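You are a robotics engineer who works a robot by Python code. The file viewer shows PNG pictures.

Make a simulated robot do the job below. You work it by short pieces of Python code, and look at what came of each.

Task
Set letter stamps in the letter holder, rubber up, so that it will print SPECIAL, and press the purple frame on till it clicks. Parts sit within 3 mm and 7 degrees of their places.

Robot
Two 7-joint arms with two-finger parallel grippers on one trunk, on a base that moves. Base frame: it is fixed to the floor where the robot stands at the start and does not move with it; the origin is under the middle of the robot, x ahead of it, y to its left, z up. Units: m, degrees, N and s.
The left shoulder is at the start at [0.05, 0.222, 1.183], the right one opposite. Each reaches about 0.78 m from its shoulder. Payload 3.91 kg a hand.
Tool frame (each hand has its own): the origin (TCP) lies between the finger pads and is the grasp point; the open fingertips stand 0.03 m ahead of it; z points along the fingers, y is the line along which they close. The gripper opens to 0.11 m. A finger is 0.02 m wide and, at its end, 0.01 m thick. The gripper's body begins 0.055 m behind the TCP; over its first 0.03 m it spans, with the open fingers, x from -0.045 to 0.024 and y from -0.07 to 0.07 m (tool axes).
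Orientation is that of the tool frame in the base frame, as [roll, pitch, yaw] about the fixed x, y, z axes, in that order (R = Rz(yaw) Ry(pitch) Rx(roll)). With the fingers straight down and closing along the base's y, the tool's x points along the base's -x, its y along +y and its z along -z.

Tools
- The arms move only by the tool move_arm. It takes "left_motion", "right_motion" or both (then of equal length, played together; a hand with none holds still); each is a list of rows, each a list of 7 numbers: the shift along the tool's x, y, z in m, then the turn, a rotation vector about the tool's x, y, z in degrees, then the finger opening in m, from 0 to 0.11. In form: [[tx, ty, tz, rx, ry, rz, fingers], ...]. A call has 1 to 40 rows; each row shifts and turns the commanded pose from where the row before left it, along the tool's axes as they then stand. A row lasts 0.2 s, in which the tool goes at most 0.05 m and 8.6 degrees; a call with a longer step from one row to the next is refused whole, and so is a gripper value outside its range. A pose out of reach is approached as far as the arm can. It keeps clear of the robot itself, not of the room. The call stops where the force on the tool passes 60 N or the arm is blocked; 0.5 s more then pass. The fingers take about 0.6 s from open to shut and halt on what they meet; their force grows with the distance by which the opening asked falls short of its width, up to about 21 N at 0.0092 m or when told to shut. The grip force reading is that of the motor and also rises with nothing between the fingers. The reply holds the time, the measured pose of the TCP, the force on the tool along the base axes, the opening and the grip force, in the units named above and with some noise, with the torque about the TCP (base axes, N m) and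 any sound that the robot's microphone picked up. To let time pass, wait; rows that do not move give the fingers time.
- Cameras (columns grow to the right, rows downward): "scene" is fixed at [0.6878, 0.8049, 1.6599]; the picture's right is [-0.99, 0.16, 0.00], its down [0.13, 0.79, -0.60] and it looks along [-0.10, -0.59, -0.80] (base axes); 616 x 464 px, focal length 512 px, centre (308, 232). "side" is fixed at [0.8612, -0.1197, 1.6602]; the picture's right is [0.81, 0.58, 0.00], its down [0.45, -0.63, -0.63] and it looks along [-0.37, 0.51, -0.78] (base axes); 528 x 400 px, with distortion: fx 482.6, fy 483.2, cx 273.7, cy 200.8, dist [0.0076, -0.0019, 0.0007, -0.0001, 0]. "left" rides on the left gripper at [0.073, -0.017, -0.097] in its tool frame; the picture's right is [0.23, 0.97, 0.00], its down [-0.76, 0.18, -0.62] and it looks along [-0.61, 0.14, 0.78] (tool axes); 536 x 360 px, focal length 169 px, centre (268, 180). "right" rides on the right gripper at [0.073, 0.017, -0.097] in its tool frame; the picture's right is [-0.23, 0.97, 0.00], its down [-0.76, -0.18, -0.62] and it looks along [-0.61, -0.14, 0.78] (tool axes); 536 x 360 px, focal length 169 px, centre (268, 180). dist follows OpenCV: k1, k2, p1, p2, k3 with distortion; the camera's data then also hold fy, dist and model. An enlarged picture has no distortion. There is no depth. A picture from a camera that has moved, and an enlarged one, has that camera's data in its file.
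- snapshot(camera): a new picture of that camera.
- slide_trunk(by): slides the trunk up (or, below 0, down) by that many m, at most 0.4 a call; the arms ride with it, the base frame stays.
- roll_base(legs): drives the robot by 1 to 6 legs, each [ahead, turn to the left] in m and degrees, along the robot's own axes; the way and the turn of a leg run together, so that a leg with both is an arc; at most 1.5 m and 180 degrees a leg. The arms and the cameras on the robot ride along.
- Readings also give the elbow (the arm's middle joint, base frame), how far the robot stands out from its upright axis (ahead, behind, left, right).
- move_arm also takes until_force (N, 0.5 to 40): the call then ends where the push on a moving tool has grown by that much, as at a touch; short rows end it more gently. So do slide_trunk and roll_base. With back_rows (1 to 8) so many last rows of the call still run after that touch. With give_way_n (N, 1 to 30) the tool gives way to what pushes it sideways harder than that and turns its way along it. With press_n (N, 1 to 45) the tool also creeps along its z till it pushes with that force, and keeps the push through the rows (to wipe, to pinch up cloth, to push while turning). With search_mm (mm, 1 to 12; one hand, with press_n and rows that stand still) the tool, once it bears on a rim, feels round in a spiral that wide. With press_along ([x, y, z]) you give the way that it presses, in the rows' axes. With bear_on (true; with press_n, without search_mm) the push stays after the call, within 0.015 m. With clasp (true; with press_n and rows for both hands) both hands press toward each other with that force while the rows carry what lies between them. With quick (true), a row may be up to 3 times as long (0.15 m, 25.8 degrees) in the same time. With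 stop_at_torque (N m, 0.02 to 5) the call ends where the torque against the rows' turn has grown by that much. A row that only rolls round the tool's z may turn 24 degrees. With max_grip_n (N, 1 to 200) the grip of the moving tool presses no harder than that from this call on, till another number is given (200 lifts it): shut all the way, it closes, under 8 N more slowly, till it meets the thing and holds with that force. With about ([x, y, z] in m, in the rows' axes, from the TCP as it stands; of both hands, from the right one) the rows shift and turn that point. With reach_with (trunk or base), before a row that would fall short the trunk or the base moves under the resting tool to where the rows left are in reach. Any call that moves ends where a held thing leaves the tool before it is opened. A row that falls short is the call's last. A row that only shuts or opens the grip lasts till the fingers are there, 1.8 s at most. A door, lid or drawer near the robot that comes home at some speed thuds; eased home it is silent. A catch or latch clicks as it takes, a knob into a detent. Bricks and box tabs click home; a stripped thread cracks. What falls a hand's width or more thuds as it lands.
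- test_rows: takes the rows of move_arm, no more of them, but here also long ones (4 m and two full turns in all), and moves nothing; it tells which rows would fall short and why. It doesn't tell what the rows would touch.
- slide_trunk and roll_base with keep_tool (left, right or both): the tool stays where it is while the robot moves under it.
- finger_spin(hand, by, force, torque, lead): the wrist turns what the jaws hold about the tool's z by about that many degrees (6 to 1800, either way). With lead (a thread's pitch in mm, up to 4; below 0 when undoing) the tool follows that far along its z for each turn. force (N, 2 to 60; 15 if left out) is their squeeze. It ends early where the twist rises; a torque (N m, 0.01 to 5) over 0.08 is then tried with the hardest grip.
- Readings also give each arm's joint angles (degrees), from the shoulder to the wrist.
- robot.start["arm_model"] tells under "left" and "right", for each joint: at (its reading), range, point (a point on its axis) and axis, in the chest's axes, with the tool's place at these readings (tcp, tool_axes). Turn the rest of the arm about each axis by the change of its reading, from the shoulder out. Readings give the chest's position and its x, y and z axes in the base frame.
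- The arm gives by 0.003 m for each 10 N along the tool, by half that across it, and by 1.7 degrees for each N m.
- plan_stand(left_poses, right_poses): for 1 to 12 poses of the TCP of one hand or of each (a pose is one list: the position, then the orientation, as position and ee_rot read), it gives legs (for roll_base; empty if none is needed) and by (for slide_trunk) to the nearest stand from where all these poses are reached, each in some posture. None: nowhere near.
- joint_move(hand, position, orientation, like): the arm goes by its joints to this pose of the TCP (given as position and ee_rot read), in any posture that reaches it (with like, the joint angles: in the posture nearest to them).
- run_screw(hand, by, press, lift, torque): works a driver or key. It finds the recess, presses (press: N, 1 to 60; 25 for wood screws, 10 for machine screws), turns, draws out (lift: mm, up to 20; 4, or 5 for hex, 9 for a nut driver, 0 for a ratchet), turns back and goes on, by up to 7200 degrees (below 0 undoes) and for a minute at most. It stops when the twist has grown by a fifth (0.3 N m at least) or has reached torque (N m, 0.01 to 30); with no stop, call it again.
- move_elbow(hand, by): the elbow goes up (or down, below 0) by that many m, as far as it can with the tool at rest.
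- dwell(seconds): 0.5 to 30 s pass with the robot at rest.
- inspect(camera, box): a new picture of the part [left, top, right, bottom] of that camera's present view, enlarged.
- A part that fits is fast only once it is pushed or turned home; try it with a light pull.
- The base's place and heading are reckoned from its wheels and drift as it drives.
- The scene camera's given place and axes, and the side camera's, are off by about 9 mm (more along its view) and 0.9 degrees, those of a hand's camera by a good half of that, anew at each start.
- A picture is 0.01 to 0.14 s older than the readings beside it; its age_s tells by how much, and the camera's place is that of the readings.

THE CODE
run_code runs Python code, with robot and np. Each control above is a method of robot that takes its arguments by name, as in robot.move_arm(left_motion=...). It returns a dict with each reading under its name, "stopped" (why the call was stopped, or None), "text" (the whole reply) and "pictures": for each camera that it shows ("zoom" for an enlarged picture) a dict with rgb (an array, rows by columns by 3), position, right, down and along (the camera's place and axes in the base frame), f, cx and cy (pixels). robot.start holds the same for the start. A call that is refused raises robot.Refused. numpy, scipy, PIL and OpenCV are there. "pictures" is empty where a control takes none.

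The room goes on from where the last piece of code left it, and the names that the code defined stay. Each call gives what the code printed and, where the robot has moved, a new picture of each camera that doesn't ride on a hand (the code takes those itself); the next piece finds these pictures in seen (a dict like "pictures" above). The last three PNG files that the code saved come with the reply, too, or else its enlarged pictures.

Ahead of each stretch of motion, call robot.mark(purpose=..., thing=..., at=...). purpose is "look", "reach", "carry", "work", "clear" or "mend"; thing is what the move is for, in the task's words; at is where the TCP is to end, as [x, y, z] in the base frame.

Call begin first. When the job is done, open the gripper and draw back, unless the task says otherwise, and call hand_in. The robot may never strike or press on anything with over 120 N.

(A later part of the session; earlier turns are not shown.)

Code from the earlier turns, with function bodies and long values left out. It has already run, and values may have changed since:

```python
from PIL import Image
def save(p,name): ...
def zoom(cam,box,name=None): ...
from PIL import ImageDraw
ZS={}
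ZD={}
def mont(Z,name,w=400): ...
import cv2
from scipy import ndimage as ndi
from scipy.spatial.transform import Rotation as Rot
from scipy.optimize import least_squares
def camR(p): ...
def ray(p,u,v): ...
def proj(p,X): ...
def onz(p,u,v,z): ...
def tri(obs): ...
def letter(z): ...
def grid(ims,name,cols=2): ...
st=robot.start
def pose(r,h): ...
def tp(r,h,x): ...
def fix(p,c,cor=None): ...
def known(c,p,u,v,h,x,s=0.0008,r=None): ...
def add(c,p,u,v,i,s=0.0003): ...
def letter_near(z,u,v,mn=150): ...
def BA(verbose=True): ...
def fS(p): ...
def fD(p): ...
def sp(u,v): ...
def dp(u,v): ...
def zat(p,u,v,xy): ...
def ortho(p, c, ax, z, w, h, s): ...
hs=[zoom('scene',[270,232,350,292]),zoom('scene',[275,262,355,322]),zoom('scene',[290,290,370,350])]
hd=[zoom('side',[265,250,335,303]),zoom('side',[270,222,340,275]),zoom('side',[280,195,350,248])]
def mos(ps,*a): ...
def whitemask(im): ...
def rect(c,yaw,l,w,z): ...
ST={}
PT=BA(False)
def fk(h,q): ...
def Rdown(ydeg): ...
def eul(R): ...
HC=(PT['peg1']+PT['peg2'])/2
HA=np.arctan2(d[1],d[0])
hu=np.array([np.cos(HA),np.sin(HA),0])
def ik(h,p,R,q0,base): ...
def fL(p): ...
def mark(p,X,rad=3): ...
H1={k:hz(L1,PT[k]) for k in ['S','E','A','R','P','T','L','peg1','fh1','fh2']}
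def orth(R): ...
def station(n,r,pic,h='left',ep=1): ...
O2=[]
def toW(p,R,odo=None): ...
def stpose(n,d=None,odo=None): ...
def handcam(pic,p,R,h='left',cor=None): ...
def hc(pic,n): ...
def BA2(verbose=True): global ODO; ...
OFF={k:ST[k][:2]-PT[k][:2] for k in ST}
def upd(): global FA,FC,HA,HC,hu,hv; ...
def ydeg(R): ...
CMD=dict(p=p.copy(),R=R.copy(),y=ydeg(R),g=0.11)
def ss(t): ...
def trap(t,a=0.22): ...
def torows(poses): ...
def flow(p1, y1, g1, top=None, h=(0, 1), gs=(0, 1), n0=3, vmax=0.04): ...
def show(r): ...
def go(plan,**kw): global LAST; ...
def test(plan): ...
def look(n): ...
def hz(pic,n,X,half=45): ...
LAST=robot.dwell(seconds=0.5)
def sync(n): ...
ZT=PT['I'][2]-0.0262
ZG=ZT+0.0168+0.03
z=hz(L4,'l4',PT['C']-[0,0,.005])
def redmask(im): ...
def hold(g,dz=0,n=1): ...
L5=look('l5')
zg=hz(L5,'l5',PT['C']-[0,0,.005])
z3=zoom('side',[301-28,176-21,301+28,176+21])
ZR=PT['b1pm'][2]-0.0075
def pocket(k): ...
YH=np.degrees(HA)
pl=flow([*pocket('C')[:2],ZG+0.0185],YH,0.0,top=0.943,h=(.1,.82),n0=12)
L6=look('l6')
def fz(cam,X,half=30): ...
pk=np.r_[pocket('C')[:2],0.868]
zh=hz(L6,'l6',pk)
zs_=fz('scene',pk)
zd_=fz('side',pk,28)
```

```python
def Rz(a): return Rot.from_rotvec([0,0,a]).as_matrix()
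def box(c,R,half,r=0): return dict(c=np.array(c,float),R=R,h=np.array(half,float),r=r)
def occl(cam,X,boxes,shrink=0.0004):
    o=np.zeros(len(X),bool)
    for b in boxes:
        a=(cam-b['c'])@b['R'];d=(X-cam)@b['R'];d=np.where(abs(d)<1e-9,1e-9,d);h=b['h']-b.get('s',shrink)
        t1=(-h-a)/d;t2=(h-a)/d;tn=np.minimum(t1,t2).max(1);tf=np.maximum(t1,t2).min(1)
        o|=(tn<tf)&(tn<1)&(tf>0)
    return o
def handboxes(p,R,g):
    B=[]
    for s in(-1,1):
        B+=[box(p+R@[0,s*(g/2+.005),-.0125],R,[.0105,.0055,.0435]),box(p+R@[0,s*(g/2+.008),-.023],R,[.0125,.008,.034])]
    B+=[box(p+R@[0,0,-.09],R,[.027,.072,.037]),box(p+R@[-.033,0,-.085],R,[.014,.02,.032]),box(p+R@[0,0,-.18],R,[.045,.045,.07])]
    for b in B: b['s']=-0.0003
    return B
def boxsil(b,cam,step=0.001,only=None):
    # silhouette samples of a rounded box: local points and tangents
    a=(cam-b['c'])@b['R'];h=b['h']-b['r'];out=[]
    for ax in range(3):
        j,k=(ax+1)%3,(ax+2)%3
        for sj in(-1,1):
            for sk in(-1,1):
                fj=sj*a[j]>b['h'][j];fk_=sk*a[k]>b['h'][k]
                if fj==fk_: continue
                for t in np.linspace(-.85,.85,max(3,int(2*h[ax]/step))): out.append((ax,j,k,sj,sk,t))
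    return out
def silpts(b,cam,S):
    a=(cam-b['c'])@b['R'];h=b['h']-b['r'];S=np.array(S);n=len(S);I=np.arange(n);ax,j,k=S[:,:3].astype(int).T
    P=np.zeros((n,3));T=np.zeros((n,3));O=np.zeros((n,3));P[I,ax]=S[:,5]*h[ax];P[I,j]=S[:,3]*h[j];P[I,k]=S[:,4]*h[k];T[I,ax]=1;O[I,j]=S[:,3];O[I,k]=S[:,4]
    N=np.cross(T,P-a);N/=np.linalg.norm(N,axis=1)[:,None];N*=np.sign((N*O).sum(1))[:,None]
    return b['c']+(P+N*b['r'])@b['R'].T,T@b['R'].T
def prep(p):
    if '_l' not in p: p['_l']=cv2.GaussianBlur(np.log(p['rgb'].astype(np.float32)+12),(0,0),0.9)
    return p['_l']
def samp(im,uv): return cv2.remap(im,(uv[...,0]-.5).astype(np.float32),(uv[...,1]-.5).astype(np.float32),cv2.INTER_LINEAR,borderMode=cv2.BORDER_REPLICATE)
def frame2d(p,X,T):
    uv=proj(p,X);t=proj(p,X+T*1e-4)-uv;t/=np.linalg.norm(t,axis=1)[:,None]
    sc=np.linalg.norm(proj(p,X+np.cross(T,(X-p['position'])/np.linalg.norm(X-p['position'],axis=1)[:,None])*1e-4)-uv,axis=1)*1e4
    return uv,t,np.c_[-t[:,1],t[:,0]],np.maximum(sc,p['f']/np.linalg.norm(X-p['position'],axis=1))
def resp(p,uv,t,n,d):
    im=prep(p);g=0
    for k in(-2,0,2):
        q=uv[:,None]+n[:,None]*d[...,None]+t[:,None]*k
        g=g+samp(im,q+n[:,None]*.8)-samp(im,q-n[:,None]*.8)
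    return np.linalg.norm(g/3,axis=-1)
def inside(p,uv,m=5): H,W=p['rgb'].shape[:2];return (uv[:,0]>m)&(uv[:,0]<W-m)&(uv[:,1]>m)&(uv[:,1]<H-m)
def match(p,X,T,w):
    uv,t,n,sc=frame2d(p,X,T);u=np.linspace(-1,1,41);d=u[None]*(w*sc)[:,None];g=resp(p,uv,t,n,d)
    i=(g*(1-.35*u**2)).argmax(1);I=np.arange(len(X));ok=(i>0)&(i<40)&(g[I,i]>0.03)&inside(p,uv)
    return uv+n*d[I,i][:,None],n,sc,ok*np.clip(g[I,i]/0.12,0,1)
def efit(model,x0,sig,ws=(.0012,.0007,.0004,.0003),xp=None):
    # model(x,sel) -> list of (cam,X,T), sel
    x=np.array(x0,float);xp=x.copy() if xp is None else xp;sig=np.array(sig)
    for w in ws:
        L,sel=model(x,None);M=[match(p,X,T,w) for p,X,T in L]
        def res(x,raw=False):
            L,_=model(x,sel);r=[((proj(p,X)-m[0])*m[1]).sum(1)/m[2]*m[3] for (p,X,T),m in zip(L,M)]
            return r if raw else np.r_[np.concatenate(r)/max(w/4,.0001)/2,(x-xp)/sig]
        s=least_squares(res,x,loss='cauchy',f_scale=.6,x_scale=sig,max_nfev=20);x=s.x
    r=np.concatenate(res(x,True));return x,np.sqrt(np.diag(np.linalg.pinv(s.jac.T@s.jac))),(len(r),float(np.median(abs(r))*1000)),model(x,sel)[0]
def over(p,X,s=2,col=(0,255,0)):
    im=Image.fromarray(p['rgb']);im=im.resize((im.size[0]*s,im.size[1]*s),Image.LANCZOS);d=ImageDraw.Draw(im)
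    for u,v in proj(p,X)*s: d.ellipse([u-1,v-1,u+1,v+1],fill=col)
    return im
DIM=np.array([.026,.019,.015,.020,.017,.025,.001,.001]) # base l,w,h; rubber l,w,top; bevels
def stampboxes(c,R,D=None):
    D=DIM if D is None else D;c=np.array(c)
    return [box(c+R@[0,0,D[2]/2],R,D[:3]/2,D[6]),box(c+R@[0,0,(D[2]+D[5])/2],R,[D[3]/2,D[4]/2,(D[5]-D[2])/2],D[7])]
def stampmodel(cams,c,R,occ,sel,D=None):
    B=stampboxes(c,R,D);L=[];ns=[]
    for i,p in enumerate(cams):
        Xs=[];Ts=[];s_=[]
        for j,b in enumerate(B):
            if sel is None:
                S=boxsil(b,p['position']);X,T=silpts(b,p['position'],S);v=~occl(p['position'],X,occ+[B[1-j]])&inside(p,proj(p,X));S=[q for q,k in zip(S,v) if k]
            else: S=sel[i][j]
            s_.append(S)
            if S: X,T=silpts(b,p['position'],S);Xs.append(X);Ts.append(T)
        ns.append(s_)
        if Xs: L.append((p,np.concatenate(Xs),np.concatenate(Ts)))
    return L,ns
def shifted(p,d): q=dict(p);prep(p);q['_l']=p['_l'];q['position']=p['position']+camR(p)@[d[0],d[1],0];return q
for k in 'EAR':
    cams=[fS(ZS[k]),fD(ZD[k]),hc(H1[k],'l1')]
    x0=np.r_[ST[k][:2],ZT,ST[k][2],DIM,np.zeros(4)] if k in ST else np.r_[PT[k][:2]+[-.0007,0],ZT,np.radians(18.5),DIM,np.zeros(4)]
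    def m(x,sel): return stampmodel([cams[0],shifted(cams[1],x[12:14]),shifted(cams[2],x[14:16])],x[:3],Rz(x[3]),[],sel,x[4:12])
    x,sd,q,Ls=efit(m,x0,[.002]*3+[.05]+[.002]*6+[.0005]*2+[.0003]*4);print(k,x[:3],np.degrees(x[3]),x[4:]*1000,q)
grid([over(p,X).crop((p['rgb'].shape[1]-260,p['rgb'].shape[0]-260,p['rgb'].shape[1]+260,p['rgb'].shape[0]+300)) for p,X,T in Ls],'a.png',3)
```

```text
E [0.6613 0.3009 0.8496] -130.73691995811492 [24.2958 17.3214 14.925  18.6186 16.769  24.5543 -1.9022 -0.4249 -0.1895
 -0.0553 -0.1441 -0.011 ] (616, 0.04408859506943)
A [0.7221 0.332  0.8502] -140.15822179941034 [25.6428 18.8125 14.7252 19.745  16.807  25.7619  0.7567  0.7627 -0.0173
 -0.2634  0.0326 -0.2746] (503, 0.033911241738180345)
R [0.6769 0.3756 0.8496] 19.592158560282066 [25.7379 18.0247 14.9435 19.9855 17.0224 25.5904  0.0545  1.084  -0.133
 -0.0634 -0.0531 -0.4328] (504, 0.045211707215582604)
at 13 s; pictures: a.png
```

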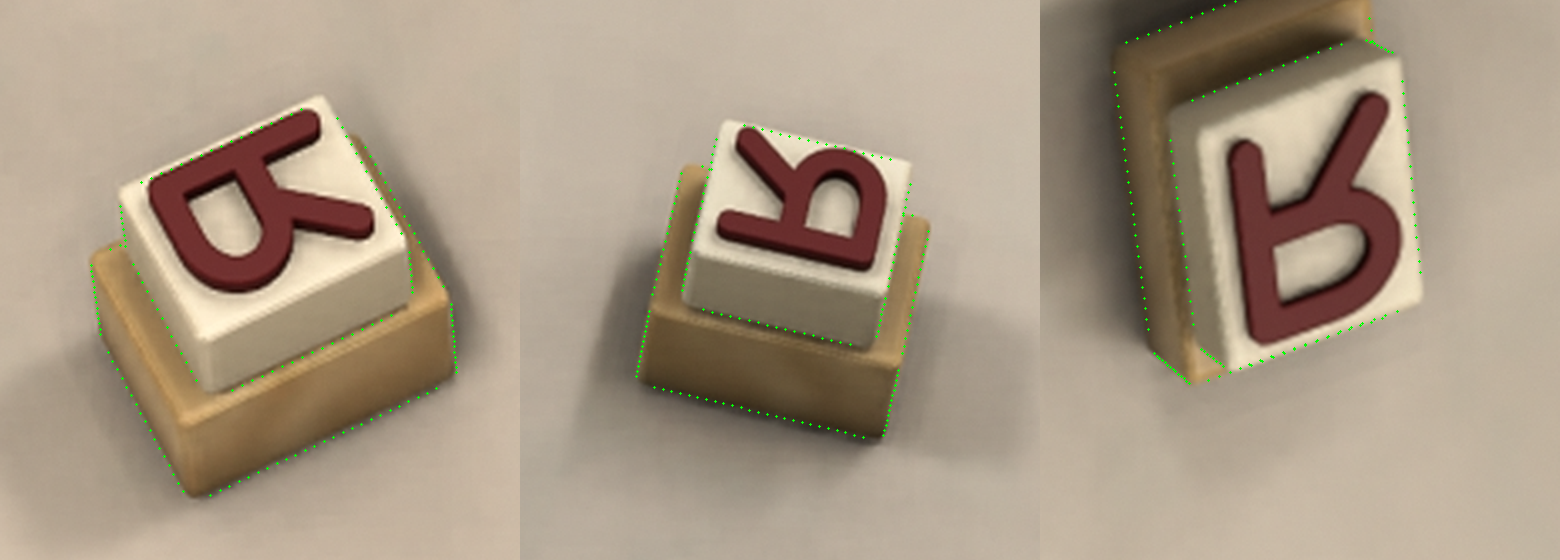

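```python
def prep(p):
    if '_m' not in p:
        p['_l']=cv2.GaussianBlur(np.log(p['rgb'].astype(np.float32)+12),(0,0),0.9)
        a=p['rgb'].astype(float);m=(a[...,0]>1.7*a[...,1])&(a[...,2]>0.86*a[...,1])&(a[...,2]<1.25*a[...,1])&(a[...,0]>22)
        p['_m']=1-ndi.binary_dilation(ndi.binary_opening(m,iterations=2),iterations=4).astype(np.float32)
    return p['_l']
def resp(p,uv,t,n,d):
    im=prep(p);g=0
    for k in(-2,0,2):
        q=uv[:,None]+n[:,None]*d[...,None]+t[:,None]*k
        g=g+samp(im,q+n[:,None]*.8)-samp(im,q-n[:,None]*.8)
    return np.linalg.norm(g/3,axis=-1)*samp(p['_m'],uv[:,None]+n[:,None]*d[...,None])
def match(p,X,T,w):
    uv,t,n,sc=frame2d(p,X,T);u=np.linspace(-1,1,41);d=u[None]*(w*sc)[:,None];g=resp(p,uv,t,n,d)
    i=(g*(1-.35*u**2)).argmax(1);I=np.arange(len(X));ok=(i>0)&(i<40)&(g[I,i]>0.03)&inside(p,uv)
    ok&=samp(p['_m'],uv[:,None]+n[:,None]*(d[I,i][:,None]+np.array([-1.5,1.5]))[...,None]).min(1)>.99
    return uv+n*d[I,i][:,None],n,sc,ok*np.clip(g[I,i]/0.12,0,1)
def shifted(p,d): prep(p);q=dict(p);q['position']=p['position']+camR(p)@[d[0],d[1],0];return q
DIM=np.array([.026,.019,.015,.020,.017,.026,.0008,.0008]);ZT=0.850
for k in 'SPEAL':
    cams=[fS(ZS[k]),fD(ZD[k]),hc(H1[k],'l1')]
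    x0=np.r_[ST[k][:2],ZT,ST[k][2],DIM,np.zeros(4)]
    def m(x,sel): return stampmodel([cams[0],shifted(cams[1],x[12:14]),shifted(cams[2],x[14:16])],x[:3],Rz(x[3]),[],sel,x[4:12])
    x,sd,q,Ls=efit(m,x0,[.002]*3+[.05]+[.001]*6+[.00005]*2+[.0003]*4,ws=(.0008,.0005,.0004,.0003));print(k,x[:3],(x[:2]-ST[k][:2])*1000,np.degrees(x[3]),x[4:]*1000,q)
# holder model: s along hu, t along -hv.. (local axes hu, left of it, z), origin at rim height
HD=np.array([.0136,.023,.0009,.077,.100,.023,.0077,.022]) # inner t, outer t, divider half, block in, block out, block t, block h, pitch
def holdersegs(D):
    S=[]
    for sg in(-1,1):
        S+=[([-.075,sg*D[0],0],[.075,sg*D[0],0]),([-.075,sg*D[1],0],[.075,sg*D[1],0])]
        for i in range(6): s=(i-2.5)*D[7]+sg*D[2];S.append(([s,-.0125,0],[s,.0125,0]))
        S+=[([sg*D[3],-.021,D[6]],[sg*D[3],.021,D[6]]),([sg*D[4],-.021,D[6]],[sg*D[4],.021,D[6]])]
        for s2 in(-1,1): S.append(([sg*.079,s2*D[5],D[6]],[sg*.099,s2*D[5],D[6]]))
    X=[];T=[]
    for a,b in S:
        a=np.array(a);b=np.array(b);n=100 if abs(b[0]-a[0])>.1 else 16
        X.append(a+(b-a)*np.linspace(0,1,n)[:,None]);T.append(np.tile((b-a)/np.linalg.norm(b-a),(n,1)))
    return np.concatenate(X),np.concatenate(T)
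def holdermodel(cams,c,a,occ,sel,D=None):
    D=HD if D is None else D;X,T=holdersegs(D);R=Rz(a);X=c+X@R.T;T=T@R.T
    if sel is None:
        bl=[box(c+R@[sg*.0885,0,0],R,[.0115,.023,D[6]]) for sg in(-1,1)]
        sel=[~occl(p['position'],X,occ+bl)&inside(p,proj(p,X)) for p in cams]
    return [(p,X[v],T[v]) for p,v in zip(cams,sel) if v.any()],sel
cs=[fS(p) for p in hs];cd=[fD(p) for p in hd]
def m(x,sel): return holdermodel(cs+[shifted(p,x[12:14]) for p in cd],x[:3],x[3],[],sel,x[4:12])
x,sd,q,Ls=efit(m,np.r_[HC[:2],ZR,HA,HD,0,0],[.001]*3+[.01]+[.001]*8+[.0002]*2,ws=(.0008,.0005,.0004,.0003));print(x[:3],np.degrees(x[3]),x[4:]*1000,q,HC,np.degrees(HA))
xh=x
grid([over(p,X,1) for p,X,T in Ls],'a.png',3)
```

```text
S [0.601  0.1698 0.8503] [-0.3756  0.0703] -124.47248374091278 [25.6078 18.8739 14.8928 19.9379 16.8734 25.4138  0.8002  0.799  -0.1841
 -0.189  -0.0142 -0.5242] (507, 0.04684657406390535)
P [0.7823 0.4592 0.85  ] [-0.0422 -0.0986] -146.61367517905518 [25.867  18.6924 14.8599 19.76   16.8964 25.7469  0.7994  0.8025 -0.2209
 -0.0396  0.0222 -0.2408] (487, 0.032932357162103534)
E [0.6613 0.3014 0.85  ] [-0.1226  0.3656] -130.74388477857363 [25.7529 18.7156 14.7659 19.7097 16.7864 26.0231  0.7964  0.8068 -0.0145
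 -0.1895 -0.0728 -0.3259] (518, 0.034899754434289186)
A [0.7221 0.332  0.8501] [-0.123   0.0637] -140.23339018714685 [25.6755 18.8551 14.7217 19.7671 16.8259 25.7695  0.8021  0.7969 -0.0342
 -0.2251  0.0096 -0.2943] (503, 0.032504296844389685)
L [0.8543 0.3979 0.8497] [0.0967 0.0348] -122.99934984295837 [25.8849 18.6638 15.3353 19.7192 16.7309 26.1816  0.7918  0.8026 -0.2192
 -0.2107 -0.0866 -0.2229] (471, 0.03036034291445942)
[0.5902 0.3481 0.8625] 106.62948132107772 [13.7633 23.0251  0.0029 76.3254 99.8719 22.7121  7.7526 22.0547 -1.4824
  2.3274] (2462, 0.03537629931590814) [0.5909 0.3495 0.8801] 106.68083436322715
at 13 s; pictures: a.png
```

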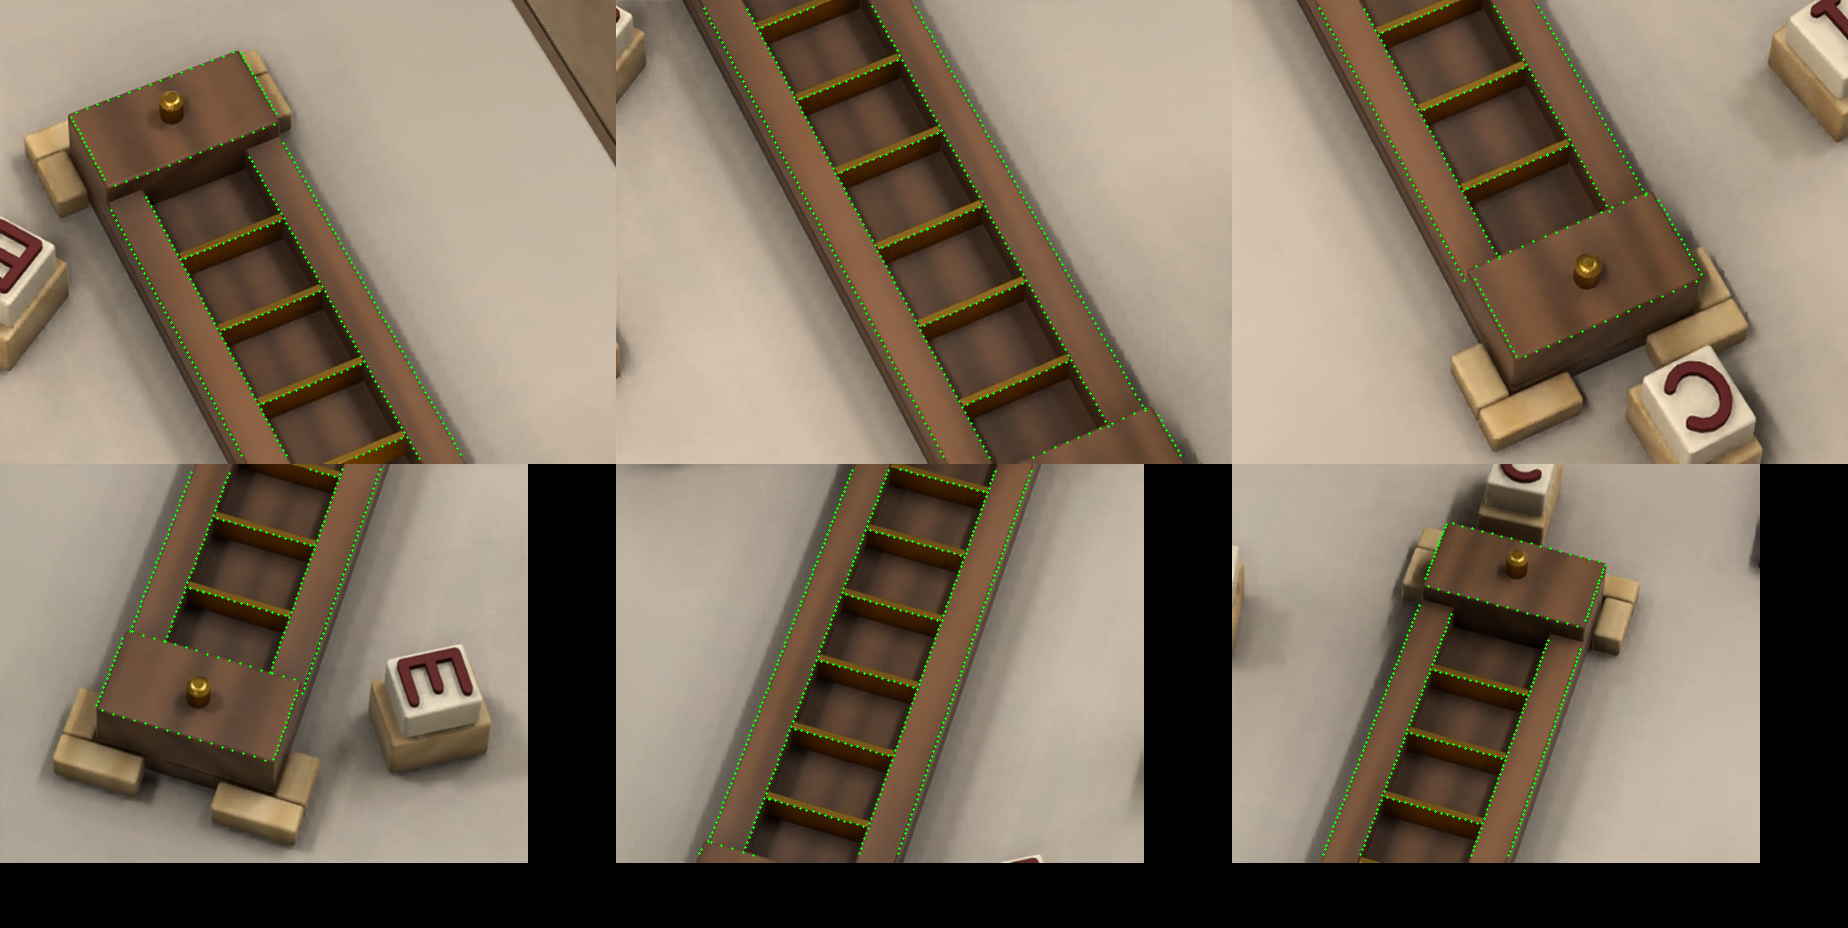

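```python
def efit(model,x0,sig,ws=(.0007,.0005,.0004,.0003),xp=None):
    x=np.array(x0,float);xp=x.copy() if xp is None else xp;sig=np.array(sig)
    for w in ws:
        L,sel=model(x,None);M=[match(p,X,T,w) for p,X,T in L];wt=np.concatenate([m[3] for m in M])
        def raw(x): return np.concatenate([((proj(p,X)-m[0])*m[1]).sum(1)/m[2] for (p,X,T),m in zip(model(x,sel)[0],M)])
        r0=raw(x);J=np.array([(raw(x+np.eye(len(x))[i]*1e-5)-r0)/1e-5 for i in range(len(x))]).T;dx=np.zeros(len(x))
        for it in range(8):
            r=r0+J@dx;c=max(w/(1.5+it),.0001);W=wt/(1+(r/c)**2)/.0004**2
            A=J.T@(J*W[:,None])+np.diag(1/sig**2);dx=-np.linalg.solve(A,J.T@(W*r0)+(x-xp)/sig**2)
        x=x+dx
    r=(r0+J@dx)[wt>0];return x,np.sqrt(np.diag(np.linalg.inv(A))),(len(wt),len(r),round(float(np.median(abs(r))*1000),3),round(float(np.mean(abs(r)<.00015)),2)),model(x,sel)[0]
DIM=np.array([.0258,.01875,.0149,.0198,.0168,.0259,.0008,.0008])
for k,a in {'S':-124.5,'P':-146.6,'E':-130.7,'A':-140.2,'L':-123.0}.items(): ST[k][2]=np.radians(a)
OFF['S']+=[-.0003,0];OFF['E']+=[-.0001,.0003]
ZR=PT['b1pm'][2]-0.008
x,sd,q,Ls=efit(m,np.r_[HC[:2],ZR,HA,HD,0,0],[.001]*3+[.01]+[.001,.001,.00005,.001,.001,.001,.001,.0001]+[.00005]*2,ws=(.0005,.0005,.0004,.0003));print(x[:3],np.degrees(x[3]),x[4:]*1000,q,HC,np.degrees(HA))
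xh=x
grid([over(p,X,2).crop((300,200,900,700)) for p,X,T in (Ls[1],Ls[4])],'a.png',2)
```

```text
[0.5909 0.3488 0.8652] 106.63967899168398 [ 13.7097  23.0793   0.897   77.041  100.1888  22.6707   7.5267  22.0008
  -0.0953  -0.0482] (2463, 2389, 0.04, 0.97) [0.5909 0.3495 0.8801] 106.68083436322715
at 13 s; pictures: a.png
```

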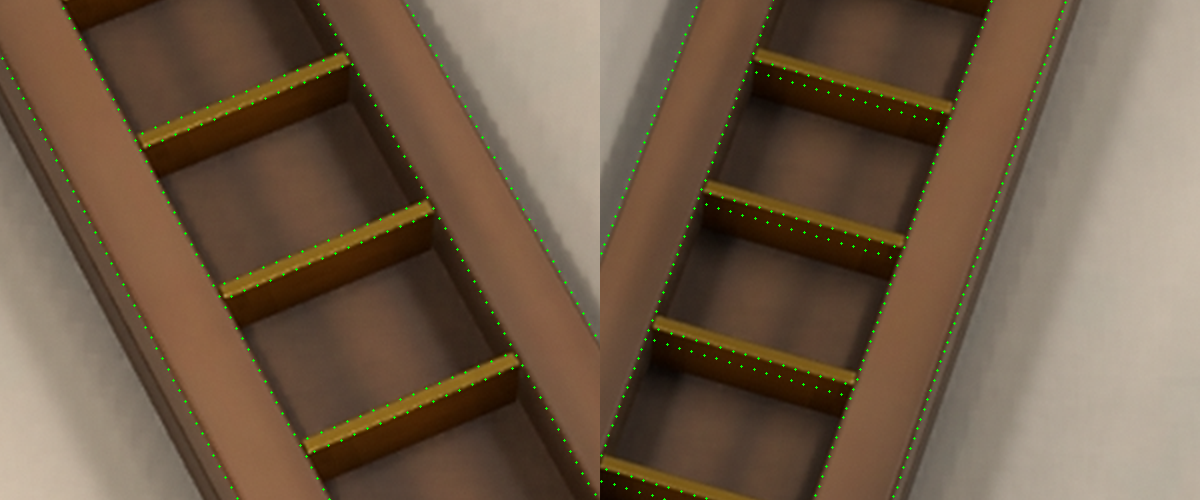

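```python
def match(p,X,T,w):
    uv,t,n,sc=frame2d(p,X,T);u=np.linspace(-1,1,41);d=u[None]*np.maximum(w*sc,2.5)[:,None];g=resp(p,uv,t,n,d)
    pk=np.zeros(g.shape,bool);pk[:,1:-1]=(g[:,1:-1]>=g[:,:-2])&(g[:,1:-1]>=g[:,2:])
    i=(g*pk*(1-.4*u**2)).argmax(1);I=np.arange(len(X));ok=pk[I,i]&(g[I,i]>0.03)&inside(p,uv)
    ok&=samp(p['_m'],uv[:,None]+n[:,None]*(d[I,i][:,None]+np.array([-1.5,1.5]))[...,None]).min(1)>.99
    return uv+n*d[I,i][:,None],n,sc,ok*np.clip((g[I,i]-.03)/0.15,0,1)
ZR=PT['b1pm'][2]-0.006;HD[6]=.006;HD[2]=.0008
x,sd,q,Ls=efit(m,np.r_[HC[:2],ZR,HA,HD,0,0],[.001]*3+[.01]+[.001,.001,.0001,.001,.001,.001,.001,.0001]+[.00005]*2,ws=(.0005,.0005,.0004,.0003));print(x[:3],np.degrees(x[3]),x[4:]*1000,q,HC,np.degrees(HA))
xh=x
grid([over(p,X,2).crop((300,200,900,700)) for p,X,T in (Ls[1],Ls[4])],'a.png',2)
for k in 'EA':
    cams=[fS(ZS[k]),fD(ZD[k]),hc(H1[k],'l1')]
    x0=np.r_[ST[k][:2],ZT,ST[k][2],DIM,np.zeros(4)]
    def m2(x,sel): return stampmodel([cams[0],shifted(cams[1],x[12:14]),shifted(cams[2],x[14:16])],x[:3],Rz(x[3]),[],sel,x[4:12])
    x,sd,q,Ls=efit(m2,x0,[.002]*3+[.05]+[.001]*6+[.00005]*2+[.0002]*4);print(k,x[:3],(x[:2]-ST[k][:2])*1000,np.degrees(x[3]),x[4:]*1000,q)
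```

```text
[0.5908 0.3496 0.8668] 106.61227209264187 [13.6909 22.7656  0.9285 76.1031 99.6272 22.7079  6.3163 21.966  -0.0404
 -0.0173] (2454, 2451, 0.066, 0.8) [0.5909 0.3495 0.8801] 106.68083436322715
E [0.6613 0.3014 0.85  ] [-0.0633  0.3136] -130.88840463304194 [25.8023 18.7917 14.8184 19.7513 16.8252 25.8384  0.8047  0.8005 -0.0111
 -0.0747 -0.0306 -0.2124] (519, 482, 0.056, 0.79)
A [0.7221 0.3319 0.85  ] [-0.0457 -0.034 ] -140.29058081894306 [25.6584 18.8866 15.0359 19.8523 16.7942 25.8397  0.8012  0.8004 -0.0118
 -0.1016 -0.0542 -0.1796] (503, 492, 0.06, 0.85)
at 13 s; pictures: a.png
```

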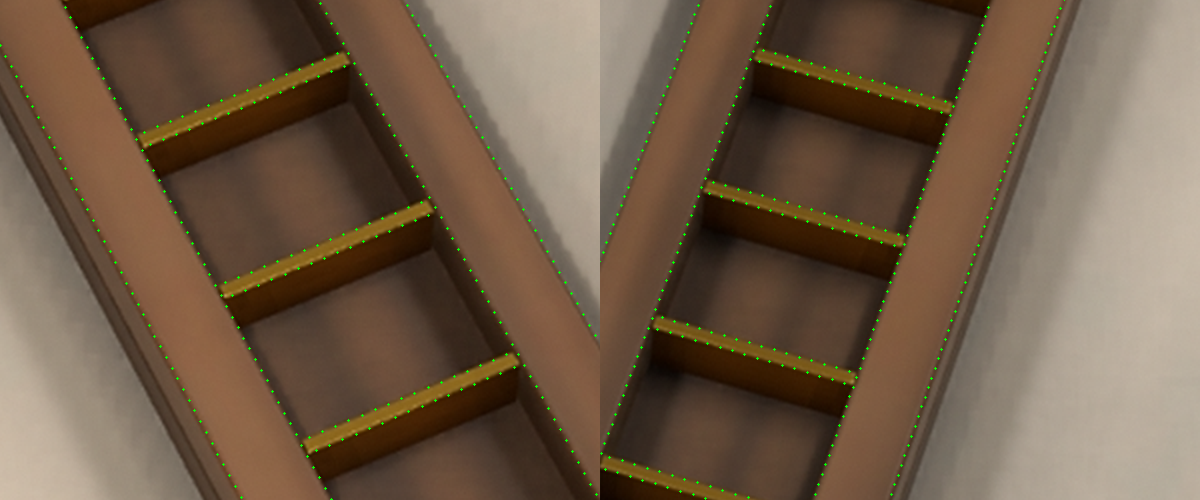

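```python
HO=xh[:3].copy();HA=np.radians(106.63);YH=106.63;hu=Rz(HA)[:,0];hl=Rz(HA)[:,1];ZR=HO[2];HD=np.array([.0137,.0228,.0009,.0762,.0997,.0227,.0063,.022])
def pocket(k): return HO+hu*0.022*('SPECIAL'.index(k)-3)
PLACED={}
def others():
    B=[]
    for k,(c,R) in PLACED.items(): B+=stampboxes(c,R)+[box(c+R@[0,0,.027],R,[.0085,.007,.001])]
    for b in B: b['s']=-.0003
    return B
def score(L):
    s=0
    for p,X,T in L:
        uv,t,n,sc=frame2d(p,X,T);s+=np.minimum(resp(p,uv,t,n,np.tile([-.7,.7],(len(X),1))).mean(1),.35).sum()
    return s
def coarse(model,x0,idx,rng,step):
    import itertools
    _,sel=model(x0,None);best=None
    for d in itertools.product(*[np.arange(-r,r+1e-9,step) for r in rng]):
        x=x0.copy();x[idx]+=d;s=score(model(x,sel)[0])
        if best is None or s>best[0]: best=(s,x)
    return best[1]
def locate(n,pics,occT):
    # tool pose from the holder's edges; occT(p,R) gives what hides them
    p0,R0=stpose(n)
    for z in pics: prep(z)
    def tpz(x): return p0+x[:3],Rot.from_rotvec(x[3:6]).as_matrix()@R0
    def m(x,sel):
        p,R=tpz(x);return holdermodel([handcam(z,p,R) for z in pics],HO,HA,occT(p,R) if sel is None else None,sel)
    x=coarse(m,np.zeros(6),[0,1],[.002,.002],.0004)
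    x,sd,q,Ls=efit(m,x,[.001]*3+[.003]*3,ws=(.0005,.0004,.0003,.0003),xp=np.zeros(6))
    print('tool vs readings mm',x[:3]*1000,'deg',np.degrees(x[3:]),'sd',sd[:3]*1000,q)
    return (*tpz(x),Ls)
def measure(k,n,pic,dz,rel,g,x0=0):
    # dz: TCP above the stamp's foot; rel: letter-up minus tool y, degrees
    global TOOL,HELD
    pk=pocket(k);p,R=stpose(n);c=hc(pic,n);pics=[hz(pic,n,p+R@[0,0,dz-.008])]
    for s in np.arange(-.088,.089,.022):
        X=HO+hu*s;uv=proj(c,X)[0]
        if 0<uv[0]<536 and 0<uv[1]<200 and not any(inside(z,proj(hc(z,n),X),40)[0] for z in pics): pics.append(hz(pic,n,X,55))
    def sp(p,R,x): return p+R@(np.array([x0,0,dz])+x[:3]),Rot.from_rotvec(R@x[3:6]).as_matrix()@R@Rdown(0).T@Rz(np.radians(rel))
    def occT(p,R):
        B=stampboxes(*sp(p,R,np.zeros(6)))
        for b in B: b['s']=-.0012
        return handboxes(p,R,g)+others()+B
    p,R,Ls=locate(n,pics,occT);TOOL=(p,R)
    fx=[fS(fz('scene',pk)),fD(fz('side',pk,28))];cams=[handcam(pics[0],p,R)]+fx;occ=handboxes(p,R,g)+others()
    occ+=[box(HO+hu*sg*.088,Rz(HA),[.012,.023,.0063]) for sg in(-1,1)]
    def m(x,sel): return stampmodel(cams,*sp(p,R,x),occ,sel)
    def mh(x,sel): return stampmodel(cams[:1],*sp(p,R,x),occ,sel)
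    x=coarse(mh,np.zeros(6),[0,1],[.0021,.0006],.0003)
    x,sd,q,L2=efit(m,x,[.002,.0005,.0007,.006,.015,.006],xp=np.zeros(6))
    c,Rs=sp(p,R,x);HELD=(R.T@(c-p),R.T@Rs);e=Rz(HA).T@(c-pk)
    print('in hand mm',x[:3]*1000,'deg',np.degrees(x[3:]),'sd',sd[:3]*1000,q)
    print('foot vs pocket (along, across, up) mm',e*1000,'turn',Rot.from_matrix(Rz(HA).T@Rs@Rz(HA-np.pi/2).T@Rz(HA)).as_rotvec(degrees=True))
    X0=np.concatenate([Ls[0][1],L2[0][1]]);ims=[over(cams[0],X0,2)]
    for f in fx:
        X=[holdermodel([f],HO,HA,occT(p,R),None)[0]]
        X=[l[1] for l in X[0]]+[l[1] for l in L2 if l[0] is f]
        im=over(f,np.concatenate(X) if X else np.zeros((1,3)),2);W,H=im.size;ims.append(im.crop((W//2-268,H//2-260,W//2+268,H//2+200)))
    M=Image.new('RGB',(1072,1180));M.paste(ims[0],(0,0));M.paste(ims[1],(0,720));M.paste(ims[2],(536,720));M.save('a.png')
    return c,Rs
cC,RC=measure('C','l6',L6,0.0479,-90,0.017)
```

```text
tool vs readings mm [-0.7739 -0.9395  0.6107] deg [-0.023   0.2934 -0.0584] sd [0.0917 0.0903 0.077 ] (883, 875, 0.069, 0.81)
in hand mm [ 0.222   0.0447 -0.2541] deg [ 0.0109 -0.4745 -0.0915] sd [0.0953 0.1004 0.1364] (140, 137, 0.052, 0.88)
foot vs pocket (along, across, up) mm [0.029  0.3725 1.921 ] turn [-0.4321 -0.2752 -0.0106]
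at 13 s; pictures: a.png
```

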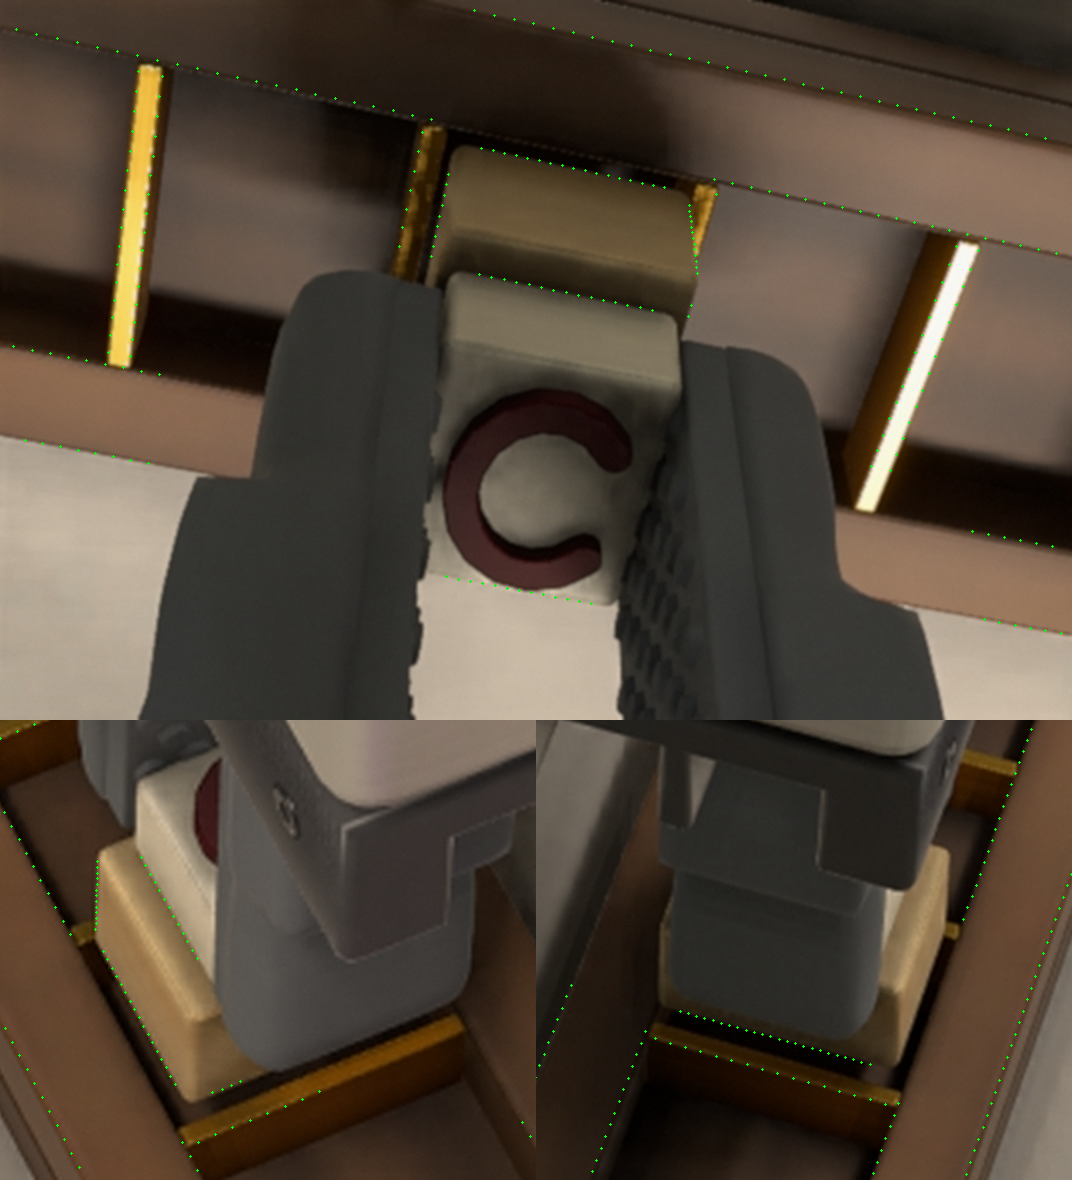

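```python
def lower(k,c,Rs,zf=0.8575,step=0.0013,uf=3):
    p,R=TOOL;y=ydeg(R);y+=360*round((CMD['y']-y)/360);CMD.update(p=p.copy(),R=R.copy(),y=y)
    dy=(YH-90-np.degrees(np.arctan2(Rs[1,0],Rs[0,0]))+90)%180-90
    d=pocket(k)-c;d[2]=0;dz=zf-c[2];n=int(np.ceil(-dz/step));R1=Rz(np.radians(dy))@R
    ps=[(p+d+[0,0,dz*(i+.4)/(n+.4)],R1,CMD['g']) for i in range(n+1)]
    r=go((ps,y+dy),until_force=uf);print('tcp sank mm',(toW(*pose(r,'left'))[0]-p)*1000);return r
r=lower('C',cC,RC)
L7=look('l7');cC,RC=measure('C','l7',L7,0.0477,-90,0.017)
```

```text
t 16.2 stop stopped in row 10 (left hand): the force on the tool changed by as much as was asked; the commanded pose now lies on the row's line, as far along as the tool got | p [0.5919 0.351  0.9057] err mm [0.7273 1.5088 0.5551] rot err [-0.042  -0.1616  0.1118]
  F [-0.4, -1.4, 0.3] M [0.0, 0.0, -0.02] open 0.0161 grip 20.6 q [27.4, 112.2, -62.1, 126.9, 86.7, -52.4, 51.1] elbow [0.39, 0.4579, 1.2705] chest [0.2662, -0.0308, 1.1834]
  >> left joints allow a turn about the tool's z of: [220.0, -120.0]
  >> stopped in row 10 (left hand): the force on the tool changed by as much as was asked; the commanded pose now lies on the row's line, as far along as the tool got
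tcp sank mm [  1.0925   1.5876 -10.6834]
cam-reading mm [-0.9193 -1.3028 -0.4555]
tool vs readings mm [-0.574  -1.0159  0.7305] deg [ 0.0255  0.254  -0.2227] sd [0.0739 0.0764 0.0726] (838, 835, 0.061, 0.8)
in hand mm [ 0.5608  0.0638 -0.2223] deg [0.0246 0.3524 0.0179] sd [0.1884 0.1164 0.1835] (117, 112, 0.112, 0.58)
foot vs pocket (along, across, up) mm [-0.0205  0.7085 -8.0905] turn [ 0.4297 -0.2858 -0.2946]
at 16 s; pictures: scene, side, a.png
```

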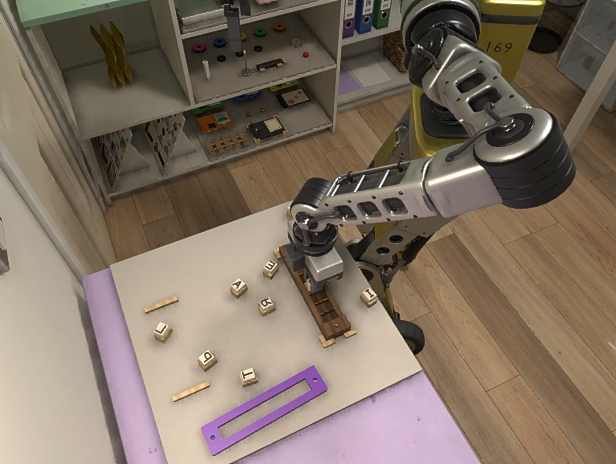

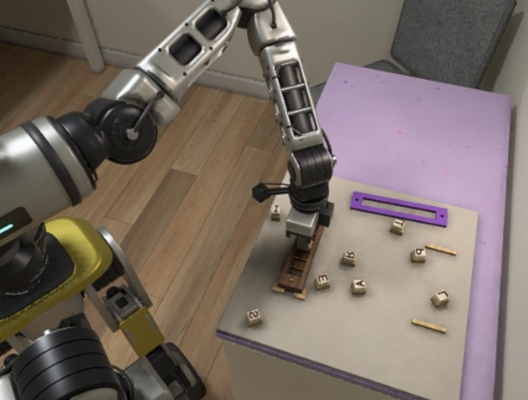

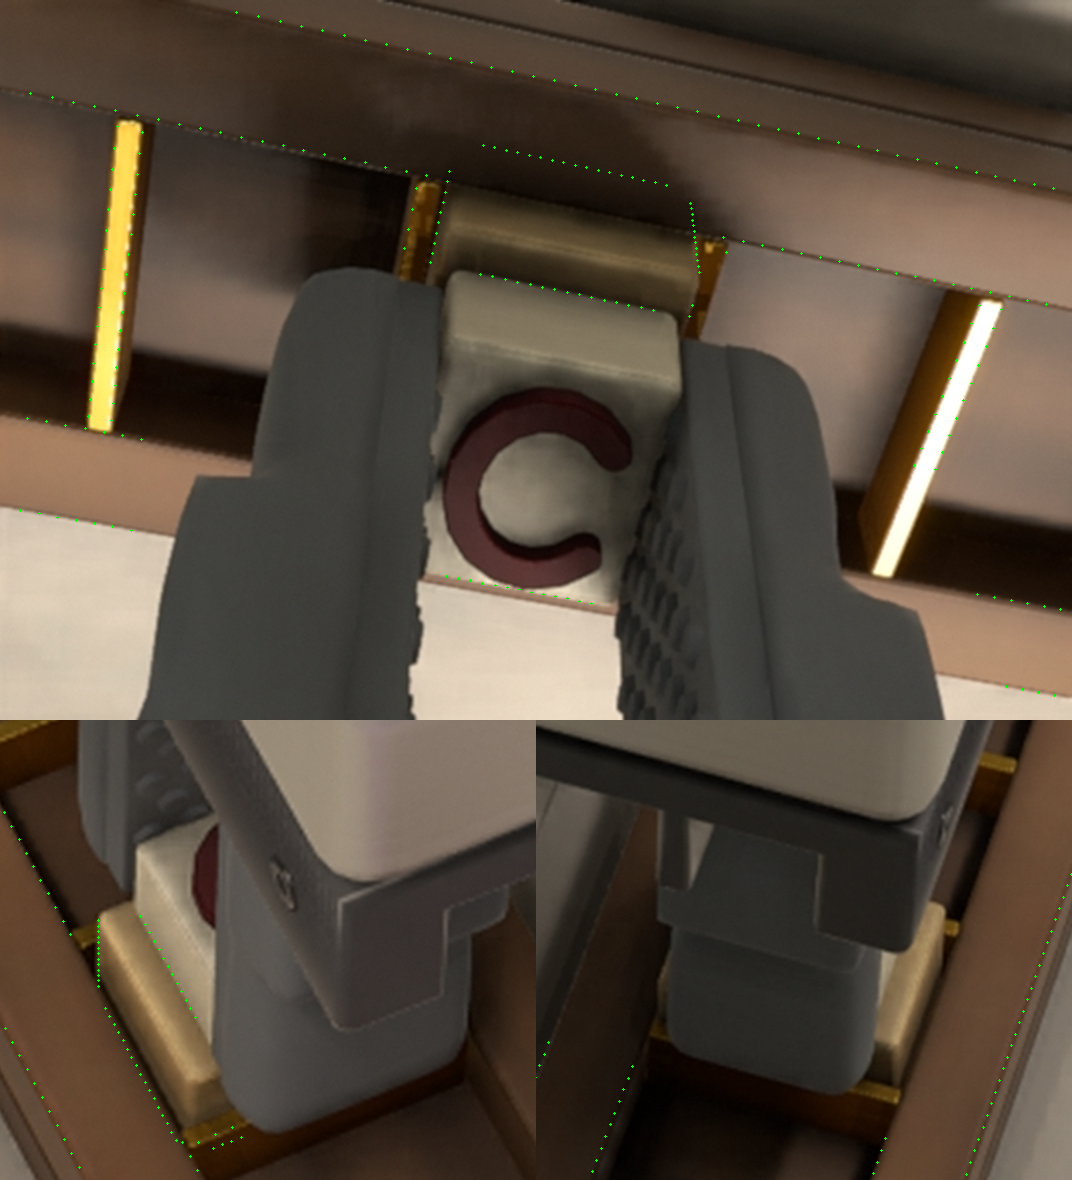

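```python
ZF=0.8587;ZG=ZT+0.0175+0.03
def synctool():
    p,R=TOOL;y=ydeg(R);y+=360*round((CMD['y']-y)/360);CMD.update(p=p.copy(),R=R.copy(),y=y)
def release(k,g):
    synctool();PLACED[k]=(np.r_[pocket(k)[:2],ZF],Rz(HA-np.pi/2))
    robot.mark(purpose='clear',thing='letter stamp '+k,at=[*map(float,CMD['p']+[0,0,.016])])
    p,R=CMD['p'],CMD['R'];return go(([(p,R,g),(p,R,g),(p+[0,0,.005],R,g),(p+[0,0,.016],R,g)],CMD['y']))
def fetch(k,y,g=0.034,top=0.938,dry=False):
    pl=flow([*ST[k][:2],ZG],y,g,top=top,h=(0,.76),gs=(0.05,.5),n0=10)
    t=test(pl)
    if 'every row' not in t['text'] or dry: return False
    robot.mark(purpose='reach',thing='letter stamp '+k,at=[*map(float,ST[k][:2]),float(ZG)])
    go(pl);return True
def atstamp(k,n):
    # the stamp as the hand camera sees it, in the tool frame
    pic=look(n);p,R=stpose(n);z=hz(pic,n,p+R@[0,0,.038]);c=handcam(z,p,R);occ=handboxes(p,R,LAST['left_opening'])
    def m(x,sel): return stampmodel([c],x[:3],Rz(x[3]),occ,sel)
    x0=np.r_[ST[k][:2],ZT,ST[k][2]];x=coarse(m,x0,[0,1],[.003,.003],.0004)
    x,sd,q,Ls=efit(m,x,[.003,.003,.0007,.03],xp=x0)
    print('stamp in tool mm',R.T@(x[:3]-p)*1000,'turn',(np.degrees(x[3])-ydeg(R)+90)%180-90,q)
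    over(c,Ls[0][1],1).save('a.png');return R.T@(x[:3]-p)
release('C',0.028)
if fetch('S',55.5): e=atstamp('S','l8')
```

```text
t 17.7 stop None | p [0.5905 0.3493 0.9237] err mm [-0.3727 -0.027   1.4972] rot err [ 0.0416 -0.1733  0.3001]
  F [-0.1, -0.1, -0.2] M [-0.03, 0.01, 0.04] open 0.0282 grip 0.0 q [28.6, 114.5, -60.5, 128.1, 89.8, -54.2, 49.6] elbow [0.3806, 0.4546, 1.28] chest [0.2663, -0.0307, 1.1834]
  >> left joints allow a turn about the tool's z of: [220.0, -120.0]
11 rows: every row is in reach
t 20.2 stop None | p [0.6026 0.1703 0.8976] err mm [1.2344 0.5333 0.1   ] rot err [ 0.2179 -0.3905  0.4534]
  F [0.5, -0.4, -0.9] M [0.0, 0.0, -0.01] open 0.0337 grip 0.0 q [27.3, 71.2, -45.6, 136.0, 65.8, -90.7, 36.1] elbow [0.4841, 0.4306, 1.091] chest [0.2663, -0.0307, 1.1834]
  >> left joints allow a turn about the tool's z of: [210.0, -150.0]
cam-reading mm [ 0.0934 -0.774  -0.0006]
stamp in tool mm [ 1.3038 -1.5633 47.0474] turn -0.9068269461587306 (170, 167, 0.057, 0.87)
at 20 s; pictures: scene, side, a.png
```

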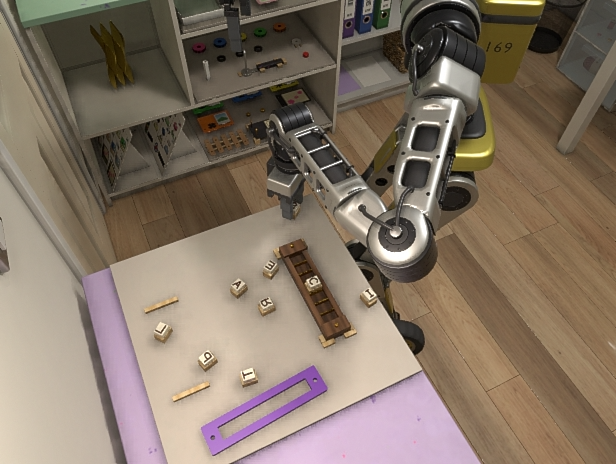

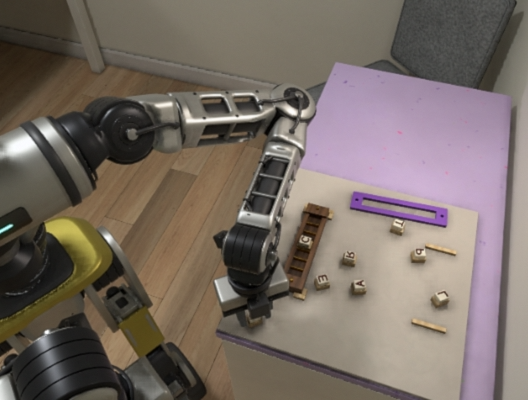

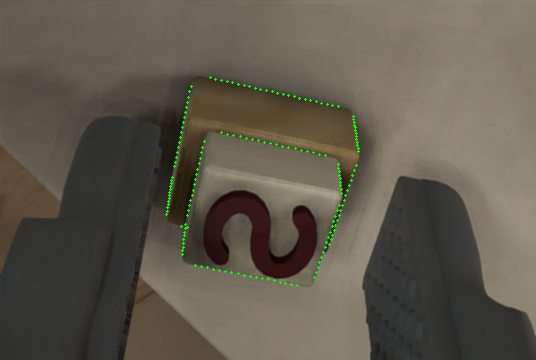

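```python
def grasp(e,dz=0.0475):
    p,R=CMD['p'],CMD['R'];q=p+R@[e[0],e[1],np.clip(e[2]-dz,-.0015,.0015)];g=CMD['g']
    r=go(([(q,R,g-.004),(q,R,g-.008),(q,R,0.0)],CMD['y']));return r
def carry(k,y,foot,top=0.945,h=(.1,.8)):
    pl=flow([*pocket(k)[:2],foot+0.0475],y,0.0,top=top,h=h,n0=11);t=test(pl)
    if 'every row' not in t['text']: return False
    robot.mark(purpose='carry',thing='letter stamp '+k,at=[*map(float,pocket(k)[:2]),float(ZF+.0475)])
    go(pl);return True
r=grasp(e)
if 0.017<r['left_opening']<0.021 and carry('S',YH-90,0.8765):
    pic=look('l9');cS,RS=measure('S','l9',pic,0.0475,0,0.020)
```

```text
t 21.3 stop None | p [0.6013 0.169  0.8969] err mm [ 1.8865 -0.2089 -1.0526] rot err [-0.086  -0.3043  0.5529]
  F [0.5, 0.6, 0.0] M [-0.01, 0.01, -0.01] open 0.0191 grip 20.9 q [26.9, 71.5, -45.5, 136.4, 66.0, -90.2, 36.2] elbow [0.4836, 0.4339, 1.0942] chest [0.2663, -0.0307, 1.1834]
  >> left joints allow a turn about the tool's z of: [210.0, -150.0]
11 rows: every row is in reach
t 24.0 stop None | p [0.611  0.2872 0.9258] err mm [1.2804 0.8333 1.8   ] rot err [ 0.1166 -0.3826  0.6227]
  F [-0.1, 0.1, 0.3] M [0.03, 0.0, 0.0] open 0.0191 grip 20.8 q [24.3, 103.3, -47.7, 131.4, 83.8, -64.9, -25.2] elbow [0.4177, 0.4636, 1.238] chest [0.2663, -0.0307, 1.1834]
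  >> left joints allow a turn about the tool's z of: [140.0, -190.0]
cam-reading mm [-0.5388  0.9115 -1.8101]
tool vs readings mm [-0.375  -0.2067 -0.646 ] deg [-0.101   0.0571 -0.1629] sd [0.173  0.1492 0.1518] (647, 645, 0.061, 0.77)
in hand mm [-0.261   0.1227 -0.0486] deg [ 0.0114  0.8224 -0.0723] sd [0.1101 0.0882 0.1083] (204, 182, 0.057, 0.82)
foot vs pocket (along, across, up) mm [ 0.5401 -1.3019  9.9819] turn [-0.2934 -0.7538  0.479 ]
at 24 s; pictures: scene, side, a.png
```

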